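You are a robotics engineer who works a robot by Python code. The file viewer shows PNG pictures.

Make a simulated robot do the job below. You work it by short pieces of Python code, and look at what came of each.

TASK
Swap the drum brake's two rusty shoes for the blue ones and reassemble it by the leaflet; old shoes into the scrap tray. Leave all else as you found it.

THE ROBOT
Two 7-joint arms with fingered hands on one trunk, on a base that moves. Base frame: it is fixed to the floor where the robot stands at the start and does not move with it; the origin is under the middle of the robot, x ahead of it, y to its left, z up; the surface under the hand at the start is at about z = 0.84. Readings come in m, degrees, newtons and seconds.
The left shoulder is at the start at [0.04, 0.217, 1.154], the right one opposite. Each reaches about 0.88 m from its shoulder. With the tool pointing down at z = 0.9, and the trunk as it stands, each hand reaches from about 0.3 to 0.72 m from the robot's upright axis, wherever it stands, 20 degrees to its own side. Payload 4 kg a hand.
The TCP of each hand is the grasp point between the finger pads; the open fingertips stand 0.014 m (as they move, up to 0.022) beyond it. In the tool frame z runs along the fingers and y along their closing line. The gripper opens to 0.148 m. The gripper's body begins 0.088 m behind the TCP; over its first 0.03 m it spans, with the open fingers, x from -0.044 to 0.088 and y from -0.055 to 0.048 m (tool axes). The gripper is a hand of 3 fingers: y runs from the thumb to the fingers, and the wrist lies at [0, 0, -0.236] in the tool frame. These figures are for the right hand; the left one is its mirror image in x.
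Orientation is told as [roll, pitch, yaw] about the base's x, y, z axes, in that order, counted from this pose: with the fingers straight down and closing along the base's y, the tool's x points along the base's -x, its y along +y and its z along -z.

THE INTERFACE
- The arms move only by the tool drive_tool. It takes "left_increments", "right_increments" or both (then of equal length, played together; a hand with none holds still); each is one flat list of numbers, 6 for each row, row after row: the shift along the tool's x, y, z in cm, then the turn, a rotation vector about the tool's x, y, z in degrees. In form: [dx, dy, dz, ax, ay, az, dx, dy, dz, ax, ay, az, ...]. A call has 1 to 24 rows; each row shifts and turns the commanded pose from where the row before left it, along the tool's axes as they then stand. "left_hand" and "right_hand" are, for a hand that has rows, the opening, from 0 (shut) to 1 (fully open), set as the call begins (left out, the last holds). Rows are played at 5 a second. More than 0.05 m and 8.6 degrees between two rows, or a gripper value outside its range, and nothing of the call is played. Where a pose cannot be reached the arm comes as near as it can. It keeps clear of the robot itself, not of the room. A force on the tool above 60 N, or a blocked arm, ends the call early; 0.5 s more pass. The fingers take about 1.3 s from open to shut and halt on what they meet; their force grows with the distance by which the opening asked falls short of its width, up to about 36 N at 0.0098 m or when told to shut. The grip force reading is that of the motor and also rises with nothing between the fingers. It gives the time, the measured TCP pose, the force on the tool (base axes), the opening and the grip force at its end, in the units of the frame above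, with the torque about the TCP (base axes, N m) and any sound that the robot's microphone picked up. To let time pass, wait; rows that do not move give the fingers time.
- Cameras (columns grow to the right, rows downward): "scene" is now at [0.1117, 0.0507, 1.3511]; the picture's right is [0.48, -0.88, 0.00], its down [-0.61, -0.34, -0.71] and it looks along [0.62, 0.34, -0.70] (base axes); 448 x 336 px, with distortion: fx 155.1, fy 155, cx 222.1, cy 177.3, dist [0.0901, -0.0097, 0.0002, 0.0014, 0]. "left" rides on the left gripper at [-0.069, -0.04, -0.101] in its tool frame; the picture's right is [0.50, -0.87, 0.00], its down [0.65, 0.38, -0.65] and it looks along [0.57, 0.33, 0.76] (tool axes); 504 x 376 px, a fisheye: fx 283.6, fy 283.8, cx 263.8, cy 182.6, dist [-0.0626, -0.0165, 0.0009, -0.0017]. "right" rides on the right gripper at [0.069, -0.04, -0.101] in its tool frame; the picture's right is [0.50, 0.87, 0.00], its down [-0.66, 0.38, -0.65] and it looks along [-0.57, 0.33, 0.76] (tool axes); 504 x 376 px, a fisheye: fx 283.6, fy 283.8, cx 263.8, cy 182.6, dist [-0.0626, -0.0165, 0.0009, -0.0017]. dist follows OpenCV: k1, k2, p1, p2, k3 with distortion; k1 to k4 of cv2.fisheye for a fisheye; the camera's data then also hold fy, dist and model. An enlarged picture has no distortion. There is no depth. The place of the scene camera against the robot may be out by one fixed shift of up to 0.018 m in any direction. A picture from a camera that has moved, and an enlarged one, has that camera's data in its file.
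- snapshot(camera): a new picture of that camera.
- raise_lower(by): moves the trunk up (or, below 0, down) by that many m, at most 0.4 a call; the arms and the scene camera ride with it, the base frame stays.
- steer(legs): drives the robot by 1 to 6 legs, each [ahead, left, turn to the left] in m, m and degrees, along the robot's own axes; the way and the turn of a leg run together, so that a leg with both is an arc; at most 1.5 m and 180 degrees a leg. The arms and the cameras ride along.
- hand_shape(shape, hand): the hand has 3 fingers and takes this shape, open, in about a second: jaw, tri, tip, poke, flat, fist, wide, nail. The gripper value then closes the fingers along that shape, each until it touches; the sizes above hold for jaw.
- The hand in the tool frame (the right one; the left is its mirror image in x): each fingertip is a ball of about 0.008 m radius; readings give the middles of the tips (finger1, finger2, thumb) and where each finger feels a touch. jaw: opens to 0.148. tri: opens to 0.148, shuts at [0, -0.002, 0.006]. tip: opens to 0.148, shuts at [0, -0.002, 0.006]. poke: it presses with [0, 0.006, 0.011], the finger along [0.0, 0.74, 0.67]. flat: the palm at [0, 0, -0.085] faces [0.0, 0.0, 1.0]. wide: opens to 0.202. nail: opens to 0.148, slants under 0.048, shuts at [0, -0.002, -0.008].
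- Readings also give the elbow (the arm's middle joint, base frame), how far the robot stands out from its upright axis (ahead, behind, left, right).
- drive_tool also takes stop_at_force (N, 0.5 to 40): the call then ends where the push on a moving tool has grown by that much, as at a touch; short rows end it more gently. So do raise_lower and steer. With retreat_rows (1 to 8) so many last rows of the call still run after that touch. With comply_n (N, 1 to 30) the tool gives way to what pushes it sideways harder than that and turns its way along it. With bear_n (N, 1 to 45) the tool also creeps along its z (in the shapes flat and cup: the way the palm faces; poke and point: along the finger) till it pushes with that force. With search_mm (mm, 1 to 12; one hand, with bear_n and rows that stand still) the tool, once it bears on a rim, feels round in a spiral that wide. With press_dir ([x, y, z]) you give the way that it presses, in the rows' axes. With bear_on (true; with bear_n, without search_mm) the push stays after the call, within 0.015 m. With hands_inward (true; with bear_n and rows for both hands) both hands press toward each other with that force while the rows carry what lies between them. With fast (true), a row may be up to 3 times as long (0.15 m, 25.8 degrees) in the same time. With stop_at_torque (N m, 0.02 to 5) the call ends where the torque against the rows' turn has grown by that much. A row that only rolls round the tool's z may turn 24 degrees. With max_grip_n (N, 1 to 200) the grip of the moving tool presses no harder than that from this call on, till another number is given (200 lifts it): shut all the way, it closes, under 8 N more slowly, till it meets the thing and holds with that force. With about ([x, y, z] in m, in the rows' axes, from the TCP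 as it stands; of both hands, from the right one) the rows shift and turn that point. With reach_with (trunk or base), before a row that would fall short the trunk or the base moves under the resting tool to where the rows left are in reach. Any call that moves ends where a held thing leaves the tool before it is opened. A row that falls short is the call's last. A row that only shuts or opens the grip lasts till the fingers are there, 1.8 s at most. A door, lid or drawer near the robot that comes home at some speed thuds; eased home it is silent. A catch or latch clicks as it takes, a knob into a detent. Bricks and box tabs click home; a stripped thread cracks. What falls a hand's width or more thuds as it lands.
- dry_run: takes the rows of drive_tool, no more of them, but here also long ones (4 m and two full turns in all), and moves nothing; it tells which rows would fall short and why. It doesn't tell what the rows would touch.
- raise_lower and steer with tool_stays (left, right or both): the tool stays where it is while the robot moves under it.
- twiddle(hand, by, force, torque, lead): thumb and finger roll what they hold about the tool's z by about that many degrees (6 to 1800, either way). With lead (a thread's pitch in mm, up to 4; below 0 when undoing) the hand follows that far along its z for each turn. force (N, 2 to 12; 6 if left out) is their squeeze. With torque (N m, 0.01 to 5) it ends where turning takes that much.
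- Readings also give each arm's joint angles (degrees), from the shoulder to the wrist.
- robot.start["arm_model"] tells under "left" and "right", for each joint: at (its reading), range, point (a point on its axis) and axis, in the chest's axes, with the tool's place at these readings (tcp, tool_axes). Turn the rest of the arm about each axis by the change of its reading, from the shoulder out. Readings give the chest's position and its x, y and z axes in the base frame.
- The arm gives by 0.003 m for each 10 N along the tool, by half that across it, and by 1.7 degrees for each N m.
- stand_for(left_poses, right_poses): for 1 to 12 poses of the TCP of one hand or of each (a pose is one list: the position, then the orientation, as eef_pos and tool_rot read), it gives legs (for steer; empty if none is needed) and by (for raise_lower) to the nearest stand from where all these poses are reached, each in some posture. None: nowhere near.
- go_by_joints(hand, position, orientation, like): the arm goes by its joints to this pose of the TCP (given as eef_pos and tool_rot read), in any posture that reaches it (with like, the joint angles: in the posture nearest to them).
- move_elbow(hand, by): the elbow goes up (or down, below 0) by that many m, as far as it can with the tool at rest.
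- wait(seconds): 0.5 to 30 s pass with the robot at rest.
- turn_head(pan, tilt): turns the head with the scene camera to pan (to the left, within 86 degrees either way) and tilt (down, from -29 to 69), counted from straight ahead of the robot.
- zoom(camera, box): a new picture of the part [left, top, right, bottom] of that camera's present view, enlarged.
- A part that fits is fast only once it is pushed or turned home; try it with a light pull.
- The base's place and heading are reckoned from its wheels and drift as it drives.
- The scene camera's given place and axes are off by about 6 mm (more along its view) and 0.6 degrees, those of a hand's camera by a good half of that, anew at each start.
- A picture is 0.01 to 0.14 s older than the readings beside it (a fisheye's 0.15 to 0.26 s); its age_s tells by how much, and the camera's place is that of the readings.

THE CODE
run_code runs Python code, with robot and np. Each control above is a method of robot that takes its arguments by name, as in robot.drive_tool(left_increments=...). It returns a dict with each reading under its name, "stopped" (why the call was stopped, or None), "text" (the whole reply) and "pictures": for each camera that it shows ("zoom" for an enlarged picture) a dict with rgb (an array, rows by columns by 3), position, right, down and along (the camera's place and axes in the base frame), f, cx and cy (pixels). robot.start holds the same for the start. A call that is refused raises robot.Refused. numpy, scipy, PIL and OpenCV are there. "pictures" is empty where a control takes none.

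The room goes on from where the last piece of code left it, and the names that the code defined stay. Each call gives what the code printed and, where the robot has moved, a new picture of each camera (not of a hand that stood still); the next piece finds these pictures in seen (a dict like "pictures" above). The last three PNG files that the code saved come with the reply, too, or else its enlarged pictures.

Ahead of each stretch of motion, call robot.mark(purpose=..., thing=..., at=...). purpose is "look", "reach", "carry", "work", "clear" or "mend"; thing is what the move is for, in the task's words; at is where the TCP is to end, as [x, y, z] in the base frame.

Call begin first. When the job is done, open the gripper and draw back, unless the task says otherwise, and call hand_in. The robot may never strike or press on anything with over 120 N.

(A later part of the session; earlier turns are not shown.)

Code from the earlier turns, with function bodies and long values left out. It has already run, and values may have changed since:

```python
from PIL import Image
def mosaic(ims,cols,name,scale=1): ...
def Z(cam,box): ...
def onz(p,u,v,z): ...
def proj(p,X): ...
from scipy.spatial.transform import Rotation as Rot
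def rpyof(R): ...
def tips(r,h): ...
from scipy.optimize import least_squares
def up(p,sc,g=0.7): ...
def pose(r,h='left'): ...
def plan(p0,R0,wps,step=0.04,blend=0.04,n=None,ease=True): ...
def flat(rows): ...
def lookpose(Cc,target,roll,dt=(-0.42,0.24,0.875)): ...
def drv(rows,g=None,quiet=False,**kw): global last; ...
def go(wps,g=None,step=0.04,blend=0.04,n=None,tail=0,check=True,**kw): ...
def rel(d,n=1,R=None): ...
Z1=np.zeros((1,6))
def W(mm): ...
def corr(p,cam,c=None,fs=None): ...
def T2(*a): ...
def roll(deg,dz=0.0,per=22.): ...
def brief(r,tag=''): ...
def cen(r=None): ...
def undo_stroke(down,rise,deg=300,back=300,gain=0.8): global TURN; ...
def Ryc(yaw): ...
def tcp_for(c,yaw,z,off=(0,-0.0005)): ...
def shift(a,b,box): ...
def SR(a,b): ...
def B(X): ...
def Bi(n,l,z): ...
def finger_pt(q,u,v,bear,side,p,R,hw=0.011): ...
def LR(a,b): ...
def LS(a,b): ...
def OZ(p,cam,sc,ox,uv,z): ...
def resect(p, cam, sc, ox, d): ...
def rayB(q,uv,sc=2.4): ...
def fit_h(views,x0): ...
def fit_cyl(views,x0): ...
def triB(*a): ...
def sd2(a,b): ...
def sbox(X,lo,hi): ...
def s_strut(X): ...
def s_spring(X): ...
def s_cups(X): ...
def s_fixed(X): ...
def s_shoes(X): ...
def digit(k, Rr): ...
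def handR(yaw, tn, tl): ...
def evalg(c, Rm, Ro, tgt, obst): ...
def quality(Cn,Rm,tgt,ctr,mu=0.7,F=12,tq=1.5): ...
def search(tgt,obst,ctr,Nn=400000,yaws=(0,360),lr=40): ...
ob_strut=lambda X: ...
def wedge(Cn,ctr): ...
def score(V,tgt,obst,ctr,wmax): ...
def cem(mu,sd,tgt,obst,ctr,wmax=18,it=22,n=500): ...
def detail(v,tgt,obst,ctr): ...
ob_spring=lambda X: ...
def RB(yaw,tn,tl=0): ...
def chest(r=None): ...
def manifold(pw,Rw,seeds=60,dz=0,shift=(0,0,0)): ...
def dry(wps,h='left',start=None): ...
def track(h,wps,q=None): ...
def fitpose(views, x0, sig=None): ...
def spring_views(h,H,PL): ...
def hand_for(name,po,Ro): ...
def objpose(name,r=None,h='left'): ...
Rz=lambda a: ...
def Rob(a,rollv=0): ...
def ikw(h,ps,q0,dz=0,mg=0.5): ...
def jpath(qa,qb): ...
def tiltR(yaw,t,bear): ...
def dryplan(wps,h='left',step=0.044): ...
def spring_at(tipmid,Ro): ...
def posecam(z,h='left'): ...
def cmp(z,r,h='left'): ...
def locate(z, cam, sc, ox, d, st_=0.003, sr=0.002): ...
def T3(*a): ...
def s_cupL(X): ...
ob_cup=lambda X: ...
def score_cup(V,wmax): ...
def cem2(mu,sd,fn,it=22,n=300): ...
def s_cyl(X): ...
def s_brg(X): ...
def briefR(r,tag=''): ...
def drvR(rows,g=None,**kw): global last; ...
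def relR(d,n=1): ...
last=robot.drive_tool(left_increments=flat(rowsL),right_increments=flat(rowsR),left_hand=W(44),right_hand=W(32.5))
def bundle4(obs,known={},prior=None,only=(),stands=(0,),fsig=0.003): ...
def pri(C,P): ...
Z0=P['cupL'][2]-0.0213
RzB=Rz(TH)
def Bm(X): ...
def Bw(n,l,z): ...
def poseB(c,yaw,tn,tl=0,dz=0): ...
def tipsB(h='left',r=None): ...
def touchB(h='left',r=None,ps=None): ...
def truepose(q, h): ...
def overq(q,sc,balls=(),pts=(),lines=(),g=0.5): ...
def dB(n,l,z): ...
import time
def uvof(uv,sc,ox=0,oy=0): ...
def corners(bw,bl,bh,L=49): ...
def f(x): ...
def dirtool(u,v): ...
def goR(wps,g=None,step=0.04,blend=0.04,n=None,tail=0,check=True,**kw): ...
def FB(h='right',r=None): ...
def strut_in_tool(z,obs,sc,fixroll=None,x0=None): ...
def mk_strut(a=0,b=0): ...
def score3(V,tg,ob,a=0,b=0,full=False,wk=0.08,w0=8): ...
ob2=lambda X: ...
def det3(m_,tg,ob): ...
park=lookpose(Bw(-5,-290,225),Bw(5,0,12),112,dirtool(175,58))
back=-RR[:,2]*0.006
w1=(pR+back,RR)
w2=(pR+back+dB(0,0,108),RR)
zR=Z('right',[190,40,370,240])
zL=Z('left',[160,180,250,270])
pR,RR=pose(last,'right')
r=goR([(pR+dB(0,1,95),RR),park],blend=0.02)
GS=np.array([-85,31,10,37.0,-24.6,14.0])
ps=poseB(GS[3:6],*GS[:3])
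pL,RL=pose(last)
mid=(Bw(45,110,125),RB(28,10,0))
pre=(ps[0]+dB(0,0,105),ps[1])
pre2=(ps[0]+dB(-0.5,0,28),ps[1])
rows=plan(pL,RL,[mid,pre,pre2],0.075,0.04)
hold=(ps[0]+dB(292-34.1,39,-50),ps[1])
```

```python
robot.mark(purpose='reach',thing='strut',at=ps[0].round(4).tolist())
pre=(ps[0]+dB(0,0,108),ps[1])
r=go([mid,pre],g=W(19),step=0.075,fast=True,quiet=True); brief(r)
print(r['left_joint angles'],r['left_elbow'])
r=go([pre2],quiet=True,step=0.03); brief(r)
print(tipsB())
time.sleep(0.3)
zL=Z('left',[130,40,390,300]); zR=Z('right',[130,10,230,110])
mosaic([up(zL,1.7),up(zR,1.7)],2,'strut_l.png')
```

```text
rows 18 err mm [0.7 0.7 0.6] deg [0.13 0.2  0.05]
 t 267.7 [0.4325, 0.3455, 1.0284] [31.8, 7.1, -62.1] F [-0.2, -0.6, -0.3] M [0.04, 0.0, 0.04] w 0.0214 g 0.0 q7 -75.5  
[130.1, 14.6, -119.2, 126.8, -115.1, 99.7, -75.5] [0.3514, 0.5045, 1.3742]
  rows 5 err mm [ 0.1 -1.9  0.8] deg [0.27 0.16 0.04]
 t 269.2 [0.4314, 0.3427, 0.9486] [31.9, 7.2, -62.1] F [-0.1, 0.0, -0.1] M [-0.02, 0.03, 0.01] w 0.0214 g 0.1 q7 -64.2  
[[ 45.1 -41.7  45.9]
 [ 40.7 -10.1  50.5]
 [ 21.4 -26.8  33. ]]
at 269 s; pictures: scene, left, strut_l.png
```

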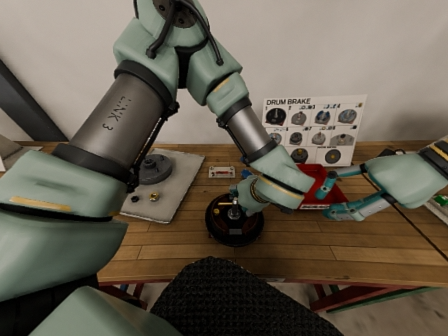

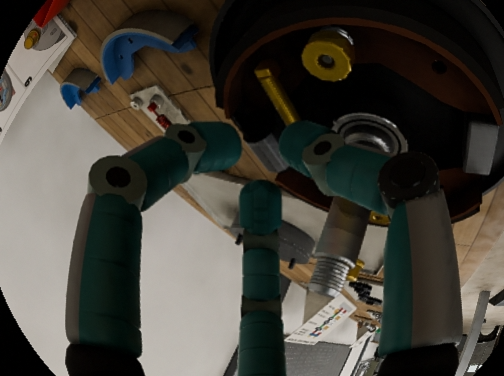

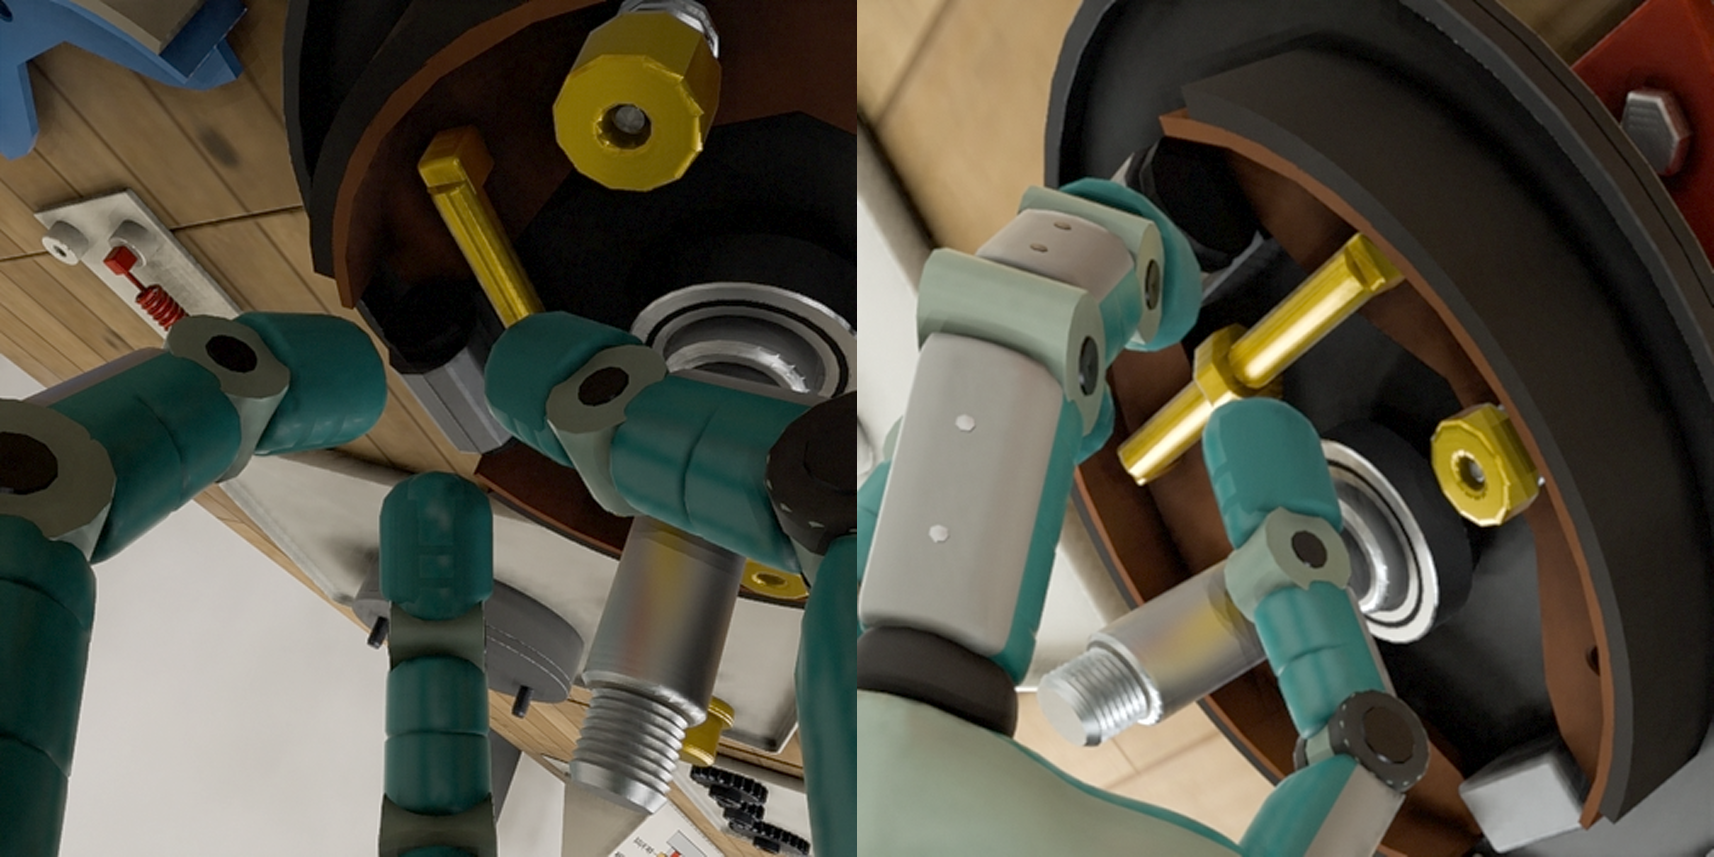

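```python
def circB(n,l,z,r,k=48): 
    a=np.linspace(0,2*np.pi,k+1); return np.array([Bw(n+r*np.cos(t),l+r*np.sin(t),z) for t in a])
def locB(z,cam,sc,ox,pts=(),circs=(),oy=0,st_=0.003,sr=0.003,quiet=False):
    # camera fix from brake-frame points [(n,l,z),(u,v)] and points on circles [(n,l,z,r),[(u,v)..]]
    q0=corr(z,cam); CC=[(circB(*c,360),np.array([uvof(uv,sc,ox,oy) for uv in L])) for c,L in circs]
    def f(x):
        q=corr(q0,cam,x,0); r=[]
        for X,uv in pts: r.append(proj(q,Bw(*X))[0]-uvof(uv,sc,ox,oy))
        for X,U in CC:
            pp=proj(q,X); t=np.gradient(pp,axis=0); t/=np.linalg.norm(t,axis=1,keepdims=True)
            D=U[:,None]-pp[None]; i=np.linalg.norm(D,axis=2).argmin(1); d=D[np.arange(len(U)),i]; r.append(d[:,0]*t[i,1]-d[:,1]*t[i,0])
        r.append(x/([st_]*3+[sr]*3)); return np.concatenate(r)
    s=least_squares(f,np.zeros(6),x_scale=1e-3); q=corr(q0,cam,s.x,0)
    if not quiet: print('   cam shift (brake mm)',np.round(RzB.T@(q['position']-q0['position'])*1000,1),'rot',np.round(np.degrees(s.x[3:]),2),'res',np.round(s.fun[:-6],1))
    return q
def blockB(sg,a=0):
    return [np.array([Bw(34.1+a+x,sg*49+y,z) for x,y in ((-3.5,-3.6),(3.5,-3.6),(3.5,3.6),(-3.5,3.6),(-3.5,-3.6))]) for z in (2.7,10.6)]
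def brakelines(cups=True,strut=True):
    L=[circB(0,0,8.1,20.7),circB(0,0,70,9),circB(0,0,84.3,6),np.array([Bw(72*np.cos(t),-72*np.sin(t),18.3) for t in np.linspace(0.42,2.72,30)]),np.array([Bw(72*np.cos(t),72*np.sin(t),18.3) for t in np.linspace(0.42,2.72,30)])]
    if cups: L+=[circB(0,58,21.3,9.3),circB(0,-58,21.3,9.3)]
    if strut: L+=blockB(1)+blockB(-1)
    for l in (-20,20): L.append(np.array([Bw(59.2+9.5*np.cos(t),l,12.1+9.5*np.sin(t)) for t in np.linspace(0,2*np.pi,30)]))
    return L
qL_=corr(zL,'left'); qR_=corr(zR,'right')
T=tips(last,'left')
mosaic([overq(qL_,1.7,balls=T,lines=brakelines()),overq(qR_,1.7,balls=T,lines=brakelines())],2,'strut_m.png')
```

```text
at 269 s; pictures: strut_m.png
```

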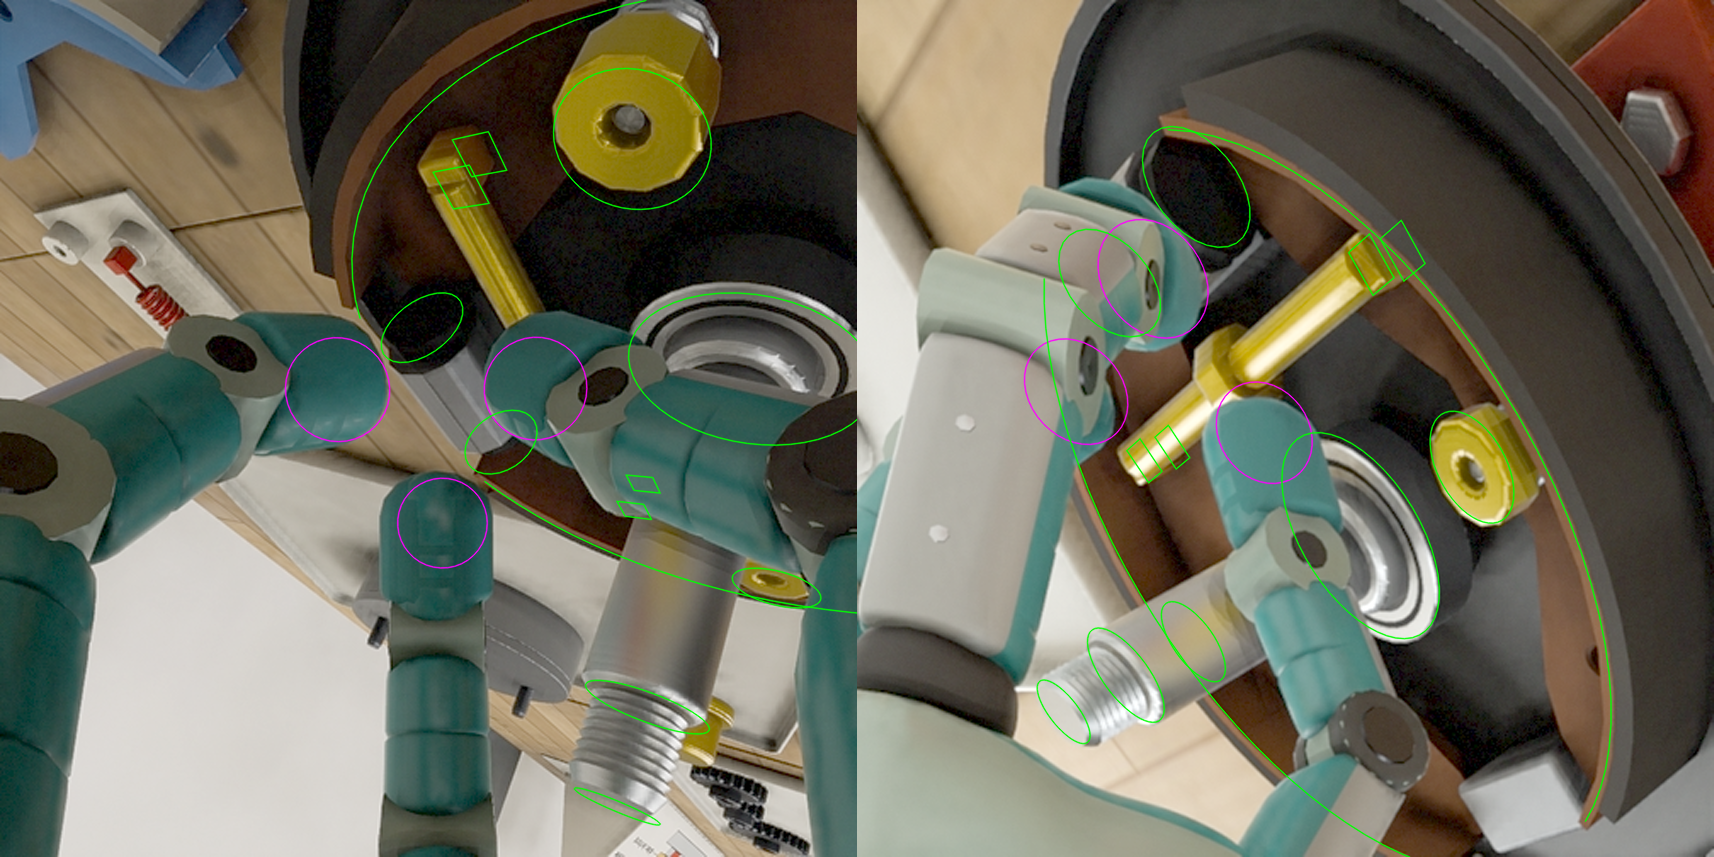

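```python
qL_=locB(zL,'left',1.7,0,circs=[((0,-58,21.3,9.1),[(553,110),(570,72),(607,55),(655,60),(692,92),(705,135),(690,172),(650,190),(605,186),(568,152)]),
     ((0,0,8.1,20.7),[(631,332),(660,301),(715,283),(780,285),(830,305),(856,332)]),((0,0,70,9),[(582,680),(620,684),(680,704),(705,727)])])
qR_=locB(zR,'right',1.7,857,circs=[((0,-58,21.3,9.1),[(1431,452),(1438,424),(1460,416),(1485,434),(1507,475),(1509,505),(1497,525),(1463,515),(1440,482)]),
     ((0,0,8.1,20.7),[(1325,440),(1370,465),(1410,520),(1437,590),(1430,628),(1405,641),(1370,632)]),((0,0,84.3,6),[(1038,692),(1050,679),(1075,697),(1090,730),(1080,744),(1052,722)])])
tp,tR=truepose(qL_,'left'); T=tp+np.array(last['left_fingertips'])@tR.T
print(np.array([Bm(t) for t in T]), 'vs reading', RzB.T@(tp-pose(last)[0])*1000)
print('block top outer -n',Bm(T3((qL_,1.7,0,(456,157)),(qR_,1.7,857,(1386,280)))[0]) if isinstance(T3((qL_,1.7,0,(456,157)),(qR_,1.7,857,(1386,280))),tuple) else T3((qL_,1.7,0,(456,157)),(qR_,1.7,857,(1386,280))))
print('bottom corners on web',[Bm(onz(qL_,*uvof(uv,1.7),Z0+0.0027)) for uv in ((476,127),(437,132),(494,161))])
mosaic([overq(qL_,1.7,balls=T,lines=brakelines()),overq(qR_,1.7,balls=T,lines=brakelines())],2,'strut_n.png')
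```

```text
cam shift (brake mm) [-0.   2.1 -0.2] rot [-0.09 -0.17 -0.1 ] res [ 1.2  0.2  1.3  1.4  2.5  1.4  0.2  1.9  1.6  3.9  0.6  0.8 -0.4 -2.2 -1.9  1.4  0.1  2.7  1.   0.6]
   cam shift (brake mm) [-0.3 -2.   2.6] rot [ 0.25  0.17 -0.01] res [ 0.7  0.6 -1.5 -0.8  0.1  0.5 -0.5 -0.2  0.9  1.1  1.3  2.8  0.1 -0.7  0.2 -0.  -0.6 -1.6 -1.9  0.1 -0.4 -1. ]
[[ 45.5 -40.3  45.9]
 [ 41.1  -8.7  50.5]
 [ 21.9 -25.4  32.9]] vs reading [ 0.4081  1.4427 -0.057 ]
block top outer -n [ 31.6 -52.9  11.8]
bottom corners on web [array([ 32.7, -51.7,   2.7]), array([ 40. , -52.3,   2.7]), array([ 32.4, -45.3,   2.7])]
at 269 s; pictures: strut_n.png
```

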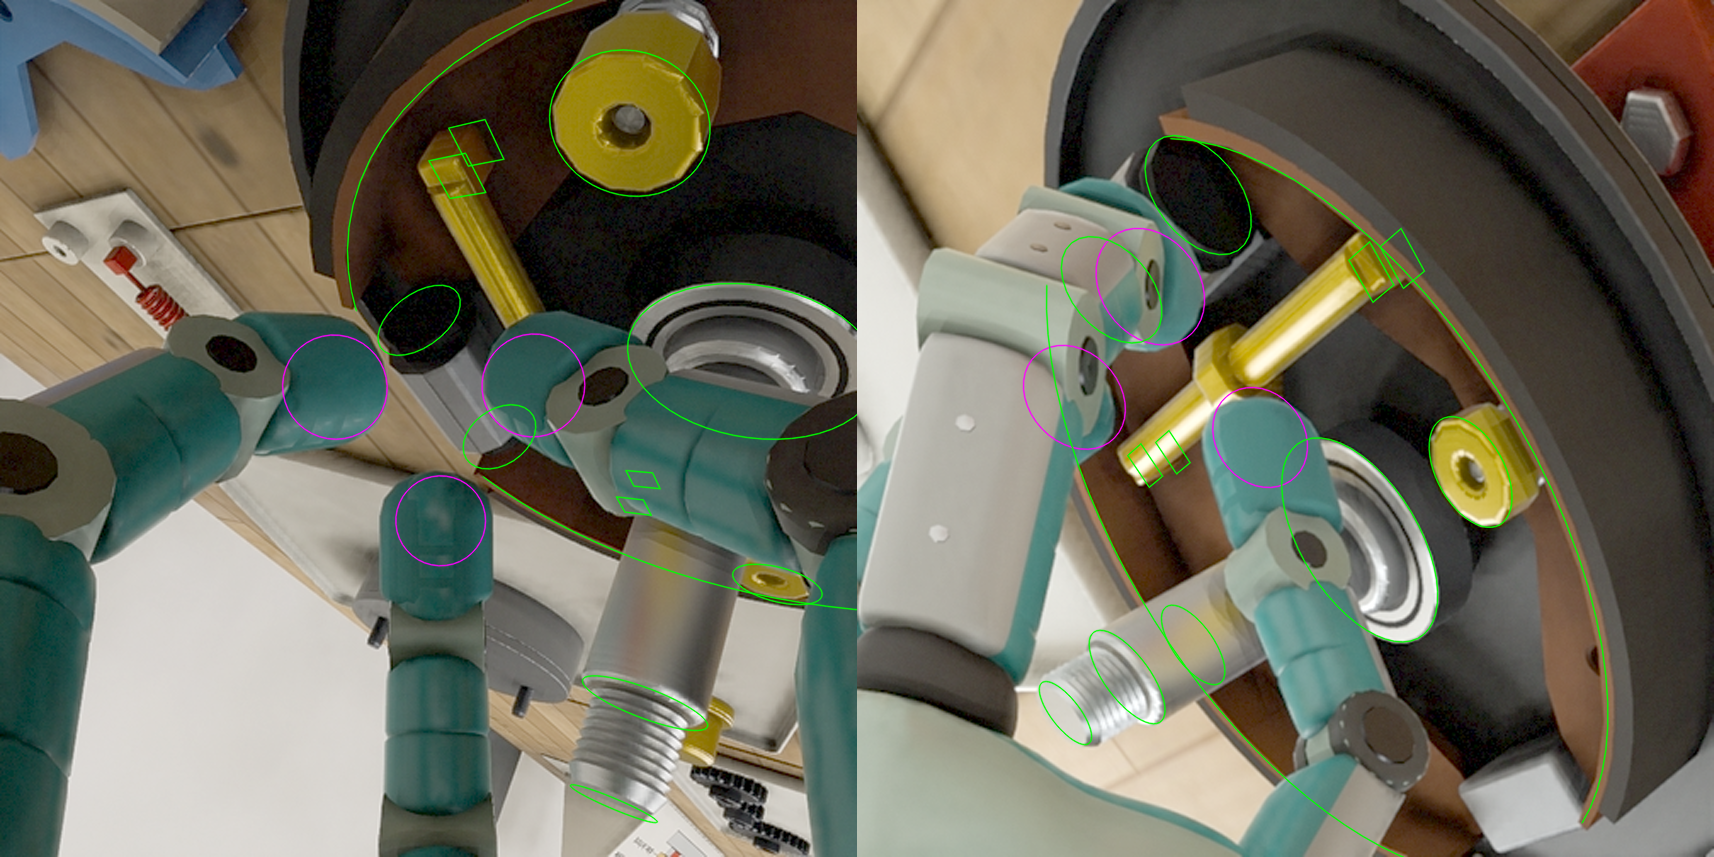

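```python
tg=mk_strut(1.2,0)
def fn(V):
    V=V.copy(); V[:,:3]=[-85,31,10]; V[:,6]=18.0; return score3(V,tg,ob2,a=1.2,w0=10)
m_=cem2([-85,31,10,37,-24.6,14,18],[.1,.1,.1,2,2,2,.1],fn,it=15); m_[:3]=[-85,31,10]; m_[6]=18; det3(m_,tg,ob2)
cnow=np.mean([Bm(t) for t in T],0); print(cnow)
cT=m_[3:6].copy()
d=cT+[-0.3,0,6.5]-cnow; print(d)
r=drv(rel(dB(*d),3),quiet=True); brief(r); print(tipsB(),touchB())
time.sleep(0.3)
zL=Z('left',[130,40,390,300]); zR=Z('right',[130,10,230,110])
mosaic([up(zL,1.7,0.55),up(zR,1.7,0.55)],2,'strut_o.png')
```

```text
[-85.   31.   10.   37.9 -23.9  13.7  18. ] s -1.1 open -1.0 tgt -1.0 closing -0.8 wedge 3 split 20 [13.5 14.8 14.6] [[45.0, -35.0, 16.0], [43.0, -11.0, 19.0], [26.0, -24.0, 6.0]]
   d 0 open [ 47. -39.  17.] fix [11.1 15.6 21.5 27.8 37.3 47.  55.8 58.6] shoe -1.0 cup 29.3 tg 1.4
   d 0 shut [ 45. -35.  16.] fix [ 8.  12.5 18.5 24.8 34.7 44.7 53.8 57.2] shoe 0.8 cup 27.7 tg -1.1
   d 0 mid  [ 43. -31.  15.] fix [ 5.5  9.7 15.6 21.9 32.2 42.4 51.8 55.8] shoe 2.9 cup 26.3 tg -3.5
   d 1 open [44. -8. 20.] fix [-1.   2.4  7.4 12.9 17.9 14.9 10.8  3.8] shoe 13.5 cup 49.0 tg -1.0
   d 1 shut [ 43. -11.  19.] fix [-0.6  2.3  6.9 12.2 17.2 14.3 10.2  3.5] shoe 11.6 cup 46.3 tg -1.0
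   d 1 mid  [ 41. -16.  17.] fix [ 0.6  2.4  6.2 10.8 16.1 13.2  9.2  3. ] shoe 8.2 cup 41.3 tg -3.9
   d 2 open [ 23. -25.   4.] fix [ 4.7  0.8 -1.   0.8  5.5 11.5 17.5 29. ] shoe 3.4 cup 9.0 tg 2.4
   d 2 shut [ 26. -24.   6.] fix [ 6.7  2.3  0.4  1.8  5.8 11.1 16.5 28. ] shoe 2.3 cup 8.7 tg -1.0
[ 36.1667 -24.8     43.1   ]
[  1.4715   0.9296 -22.9087]
 t 270.3 [0.4322, 0.3442, 0.9245] [32.0, 7.1, -62.0] F [-0.1, 0.2, 0.2] M [-0.01, 0.02, 0.03] w 0.0214 g 0.1 q7 -61.6  
[[ 46.4 -40.6  21.8]
 [ 41.9  -9.   26.4]
 [ 22.7 -25.8   8.9]] None
at 270 s; pictures: scene, left, strut_o.png
```

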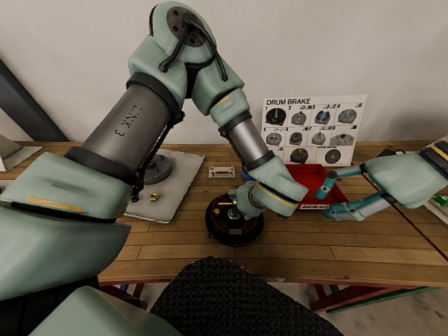

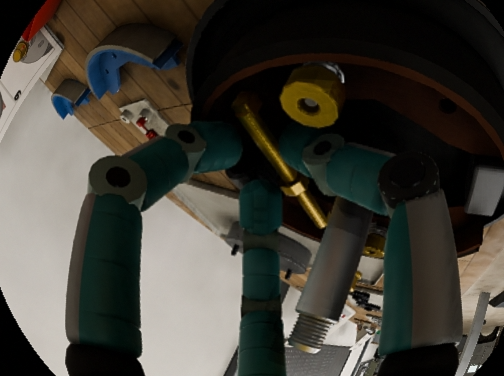

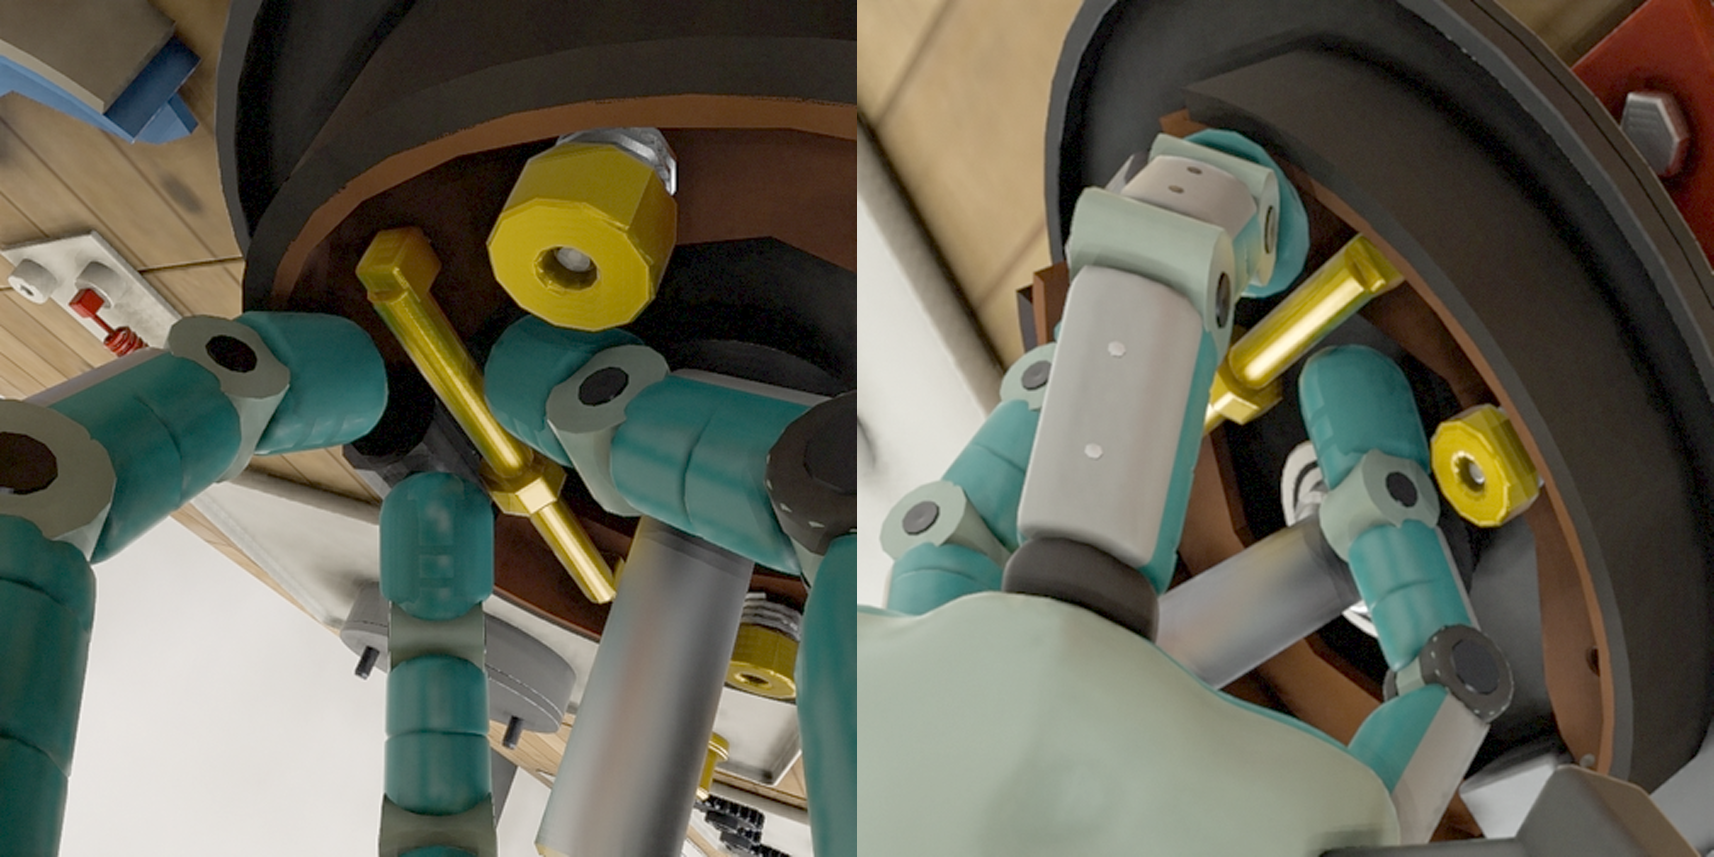

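```python
qL_=locB(zL,'left',1.7,0,pts=[((31.9,-52.4,2.7),(417,226)),((39.2,-52.4,2.7),(378,231)),((31.9,-52.6,11.0),(399,266)),((39.1,-52.6,11.0),(355,270))],
   circs=[((0,-58,21.3,9.1),[(487,243),(505,210),(543,196),(592,205),(633,237),(652,280),(638,316),(597,331),(545,320),(503,287)]),((0,0,70,9),[(536,850)])])
tp,tR=truepose(qL_,'left'); T=tp+np.array(last['left_fingertips'])@tR.T
TB=np.array([Bm(t) for t in T]); print(TB,TB.mean(0), 'vs reading', RzB.T@(tp-pose(last)[0])*1000)
Image.fromarray(np.hstack([overq(qL_,1.7,balls=T,lines=brakelines()),overq(qR_,1.7,balls=T,lines=brakelines())])).save('strut_p.png')
```

```text
cam shift (brake mm) [ 1.7 -0.   0.5] rot [0.33 0.1  0.02] res [ 1.6 -1.1  1.8 -0.7 -2.4 -0.7  0.9 -0.6  2.5  0.9 -0.7 -0.6  1.5  2.   0.8  0.8  1.7  2.8 -1.8]
[[ 46.2 -39.9  22.5]
 [ 41.8  -8.3  27. ]
 [ 22.5 -25.1   9.6]] [ 36.8333 -24.4333  19.7   ] vs reading [-0.1588  0.6642  0.6734]
at 270 s; pictures: strut_p.png
```

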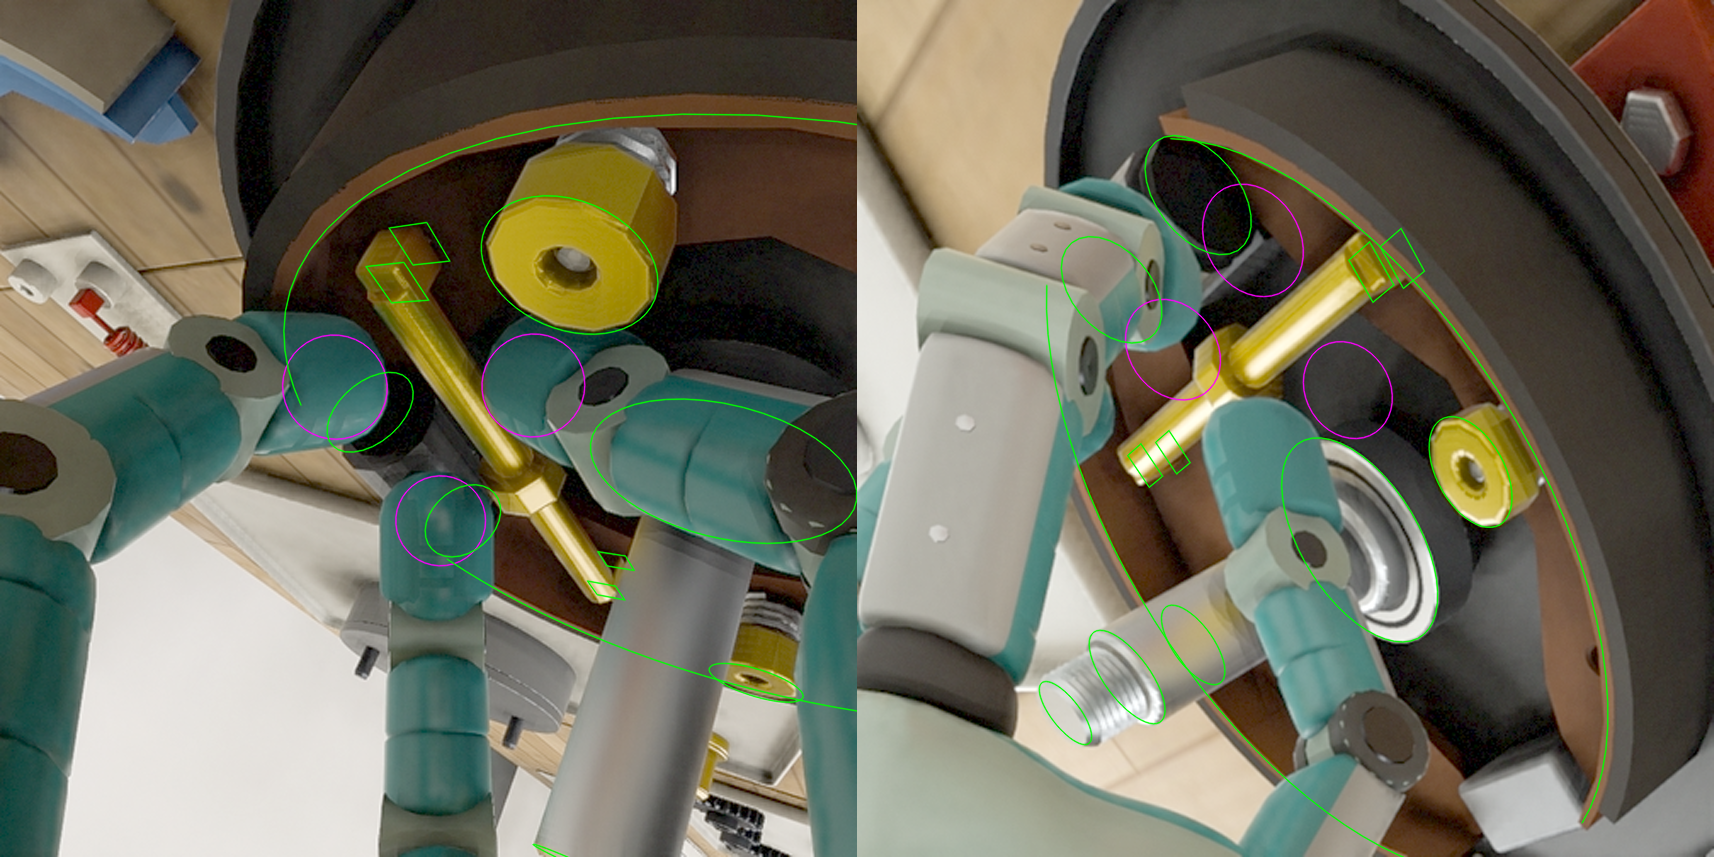

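```python
r=drv(np.vstack([rel(dB(0.5,0.1,-6.3),3),Z1,Z1]),quiet=True,stop_at_force=3); brief(r); print(FB('left'),tipsB(),touchB(),r['left_fingertips'])
time.sleep(0.3)
zL=Z('left',[130,40,390,300]); zR=Z('right',[130,10,230,110])
mosaic([up(zL,1.7,0.55),up(zR,1.7,0.55)],2,'strut_q.png')
```

```text
t 271.6 [0.4313, 0.3452, 0.9227] [32.0, 7.1, -61.9] F [-1.4, -0.8, 0.9] M [0.06, -0.02, -0.01] w 0.0207 g 0.1 q7 -61.3 STOP stopped in row 4 (left hand): the force on the tool changed by as much 
[-1.59 -0.25  0.9 ] [[ 45.9 -39.3  20. ]
 [ 41.9  -9.7  23.7]
 [ 22.2 -24.5   7.1]] [None, [47.6, -9.6, 17.9], None] [[-0.0158, 0.0088, 0.0055], [0.0143, 0.0086, 0.0054], [0.0001, -0.0175, 0.0067]]
at 272 s; pictures: scene, left, strut_q.png
```

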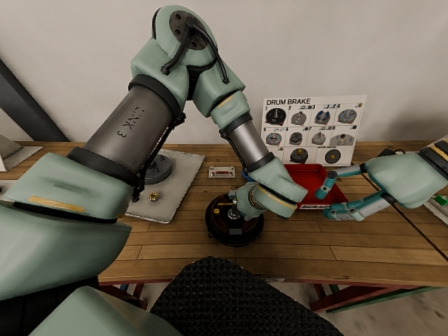

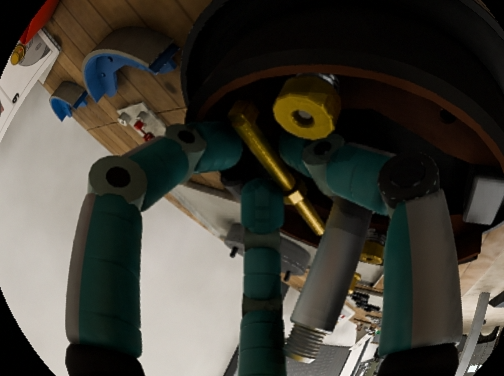

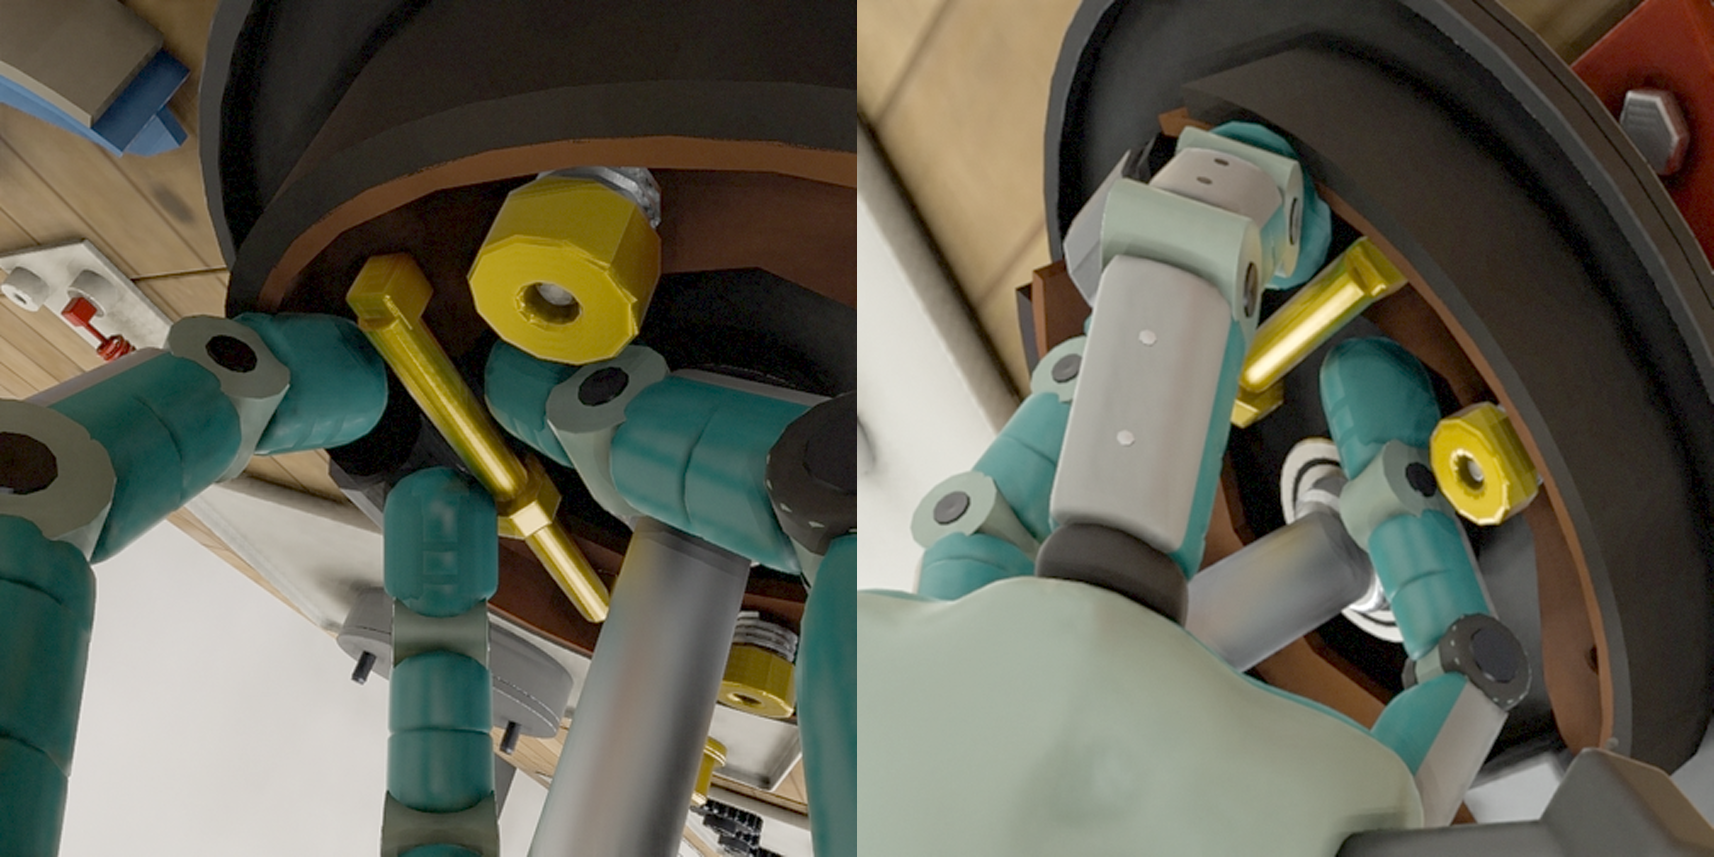

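```python
qL_=locB(zL,'left',1.7,0,pts=[((31.9,-52.4,2.7),(409,252)),((39.2,-52.4,2.7),(370,255)),((31.9,-52.6,11.0),(388,293)),((39.1,-52.6,11.0),(345,296)),((31.9,-45.3,2.7),(434,289))],
   circs=[((0,-58,21.3,9.1),[(468,275),(487,245),(526,232),(577,242),(619,275),(638,318),(623,351),(580,365),(527,353),(484,318)])])
tp,tR=truepose(qL_,'left'); T=tp+np.array(last['left_fingertips'])@tR.T
TB=np.array([Bm(t) for t in T]); print(TB,TB.mean(0), 'vs reading', RzB.T@(tp-pose(last)[0])*1000)
for l in (-45,-24,0,45): print(l,tR.T@(Bw(35.5,l,11.3)-tp)*1000)
rodl=[np.array([Bw(35.5,l,11.3) for l in (-49,49)])]
Image.fromarray(overq(qL_,2,balls=T,lines=brakelines(strut=False)+blockB(-1,1.4)+blockB(1,1.4)+rodl)).save('strut_r.png')
```

```text
cam shift (brake mm) [-1.2  0.1  1.3] rot [ 0.43 -0.06  0.15] res [ 0.3 -1.3  0.8 -0.2 -2.1 -1.1  0.9 -0.9 -0.6 -1.6  0.  -0.2 -1.6 -1.8  0.4  1.   0.4 -0.4 -0.4  0.8]
[[ 45.4 -41.3  18.9]
 [ 41.7 -11.7  22.4]
 [ 21.8 -26.4   6. ]] [ 36.3    -26.4667  15.7667] vs reading [-0.3703 -1.9185 -1.1446]
-45 [-19.1809  -3.7279   6.2344]
-24 [ 1.5245 -2.9475  9.6516]
0 [25.1879 -2.0557 13.5569]
45 [69.5566 -0.3836 20.8794]
at 272 s; pictures: strut_r.png
```

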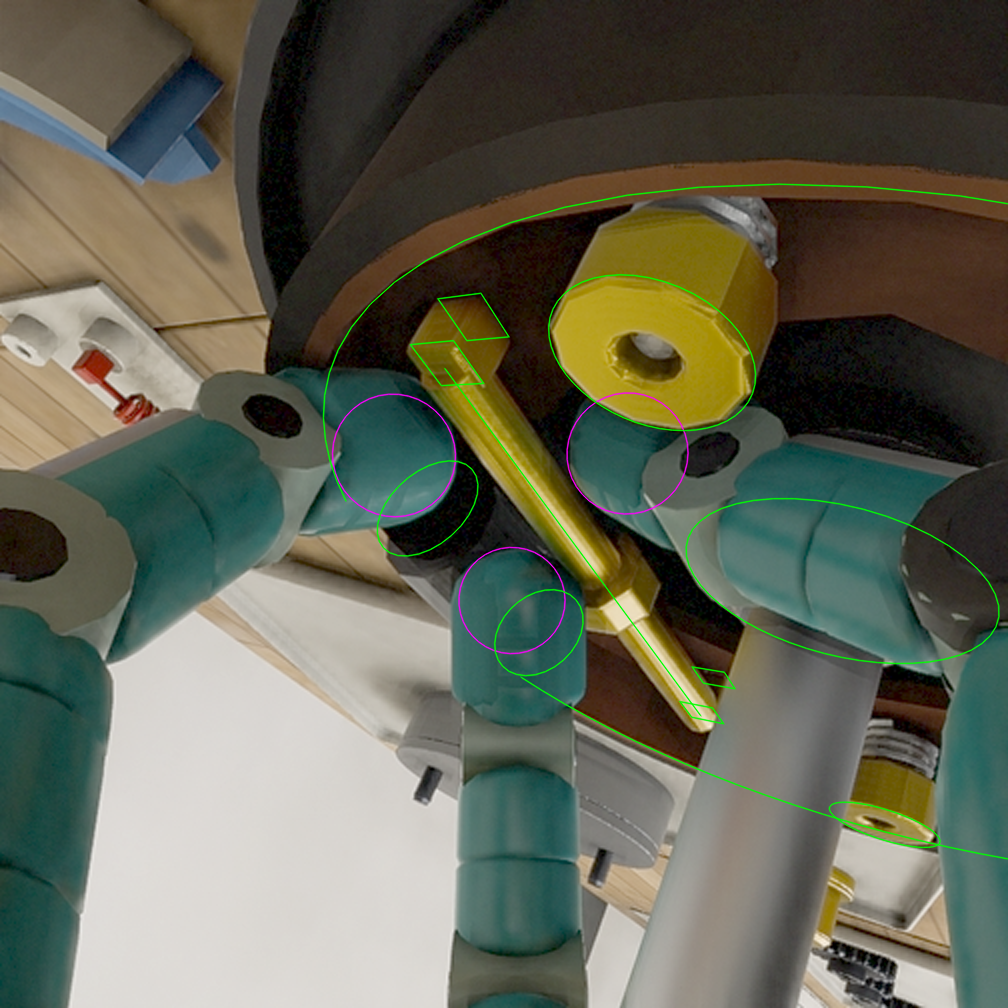

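```python
r=drv(np.vstack([rel(dB(-1.2,-0.5,-2.8),2),Z1,Z1]),quiet=True,stop_at_force=7); brief(r); print(FB('left'),tipsB(),touchB(),r['left_fingertips'])
time.sleep(0.3)
zL=Z('left',[130,40,390,300]); zR=Z('right',[130,10,230,110])
mosaic([up(zL,1.7,0.55),up(zR,1.7,0.55)],2,'strut_s.png')
```

```text
t 272.6 [0.4304, 0.3449, 0.9215] [32.1, 7.2, -61.9] F [-3.18, -0.59, 4.15] M [0.07, 0.01, 0.06] w 0.0202 g 0.0 q7 -61.1  
[-3.18  0.58  4.15] [[ 45.  -39.3  18.8]
 [ 40.9  -8.5  22.2]
 [ 21.3 -24.5   5.9]] [None, [49.3, -9.5, 16.9], None] [[-0.0158, 0.0088, 0.0055], [0.0154, 0.0084, 0.0059], [0.0001, -0.0175, 0.0067]]
at 273 s; pictures: scene, strut_s.png
```

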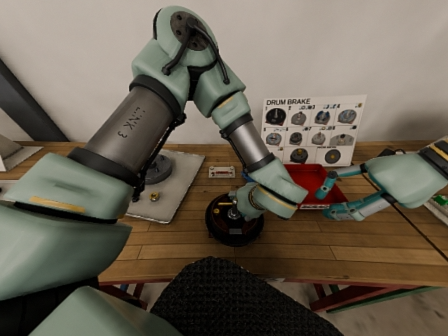

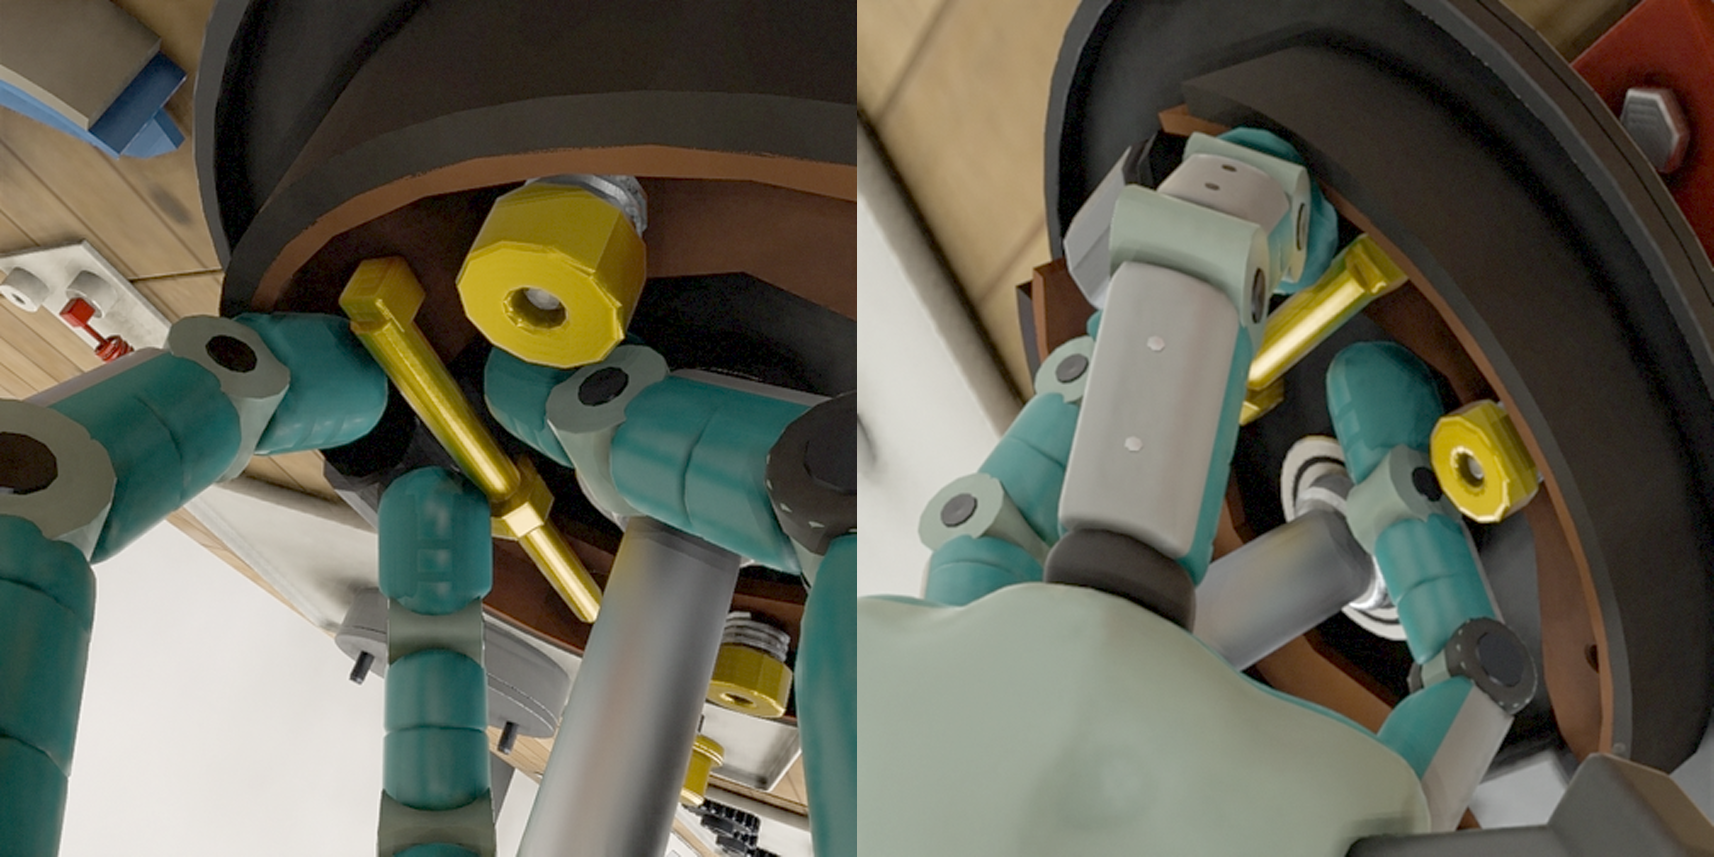

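```python
r=drv([Z1]*3,g=W(11.5),max_grip_n=10,quiet=True); brief(r); print(FB('left'),tipsB(),touchB(),r['left_fingertips'],r.get('left_touch'))
time.sleep(0.3)
zL=Z('left',[130,40,390,300]); zR=Z('right',[130,10,230,110])
mosaic([up(zL,1.7,0.55),up(zR,1.7,0.55)],2,'strut_t.png')
```

```text
t 273.8 [0.4311, 0.3442, 0.9204] [31.8, 7.1, -62.1] F [-0.21, -0.06, 2.18] M [-0.03, 0.11, -0.07] w 0.015 g 9.7 q7 -61.1  
[-0.22  0.02  2.18] [[ 40.4 -32.4  19.3]
 [ 38.3 -19.2  21.6]
 [ 24.2 -26.4   9.8]] [[37.5, -30.0, 16.2], [36.0, -20.6, 18.2], [29.6, -25.1, 11.7]] [[-0.0073, 0.0058, 0.0029], [0.0062, 0.0057, 0.0021], [-0.0006, -0.0127, 0.0037]] [[-0.005, 0.0018, 0.0045], [0.0047, 0.0019, 0.0036], [0.0002, -0.0071, 0.005]]
at 274 s; pictures: scene, left, strut_t.png
```

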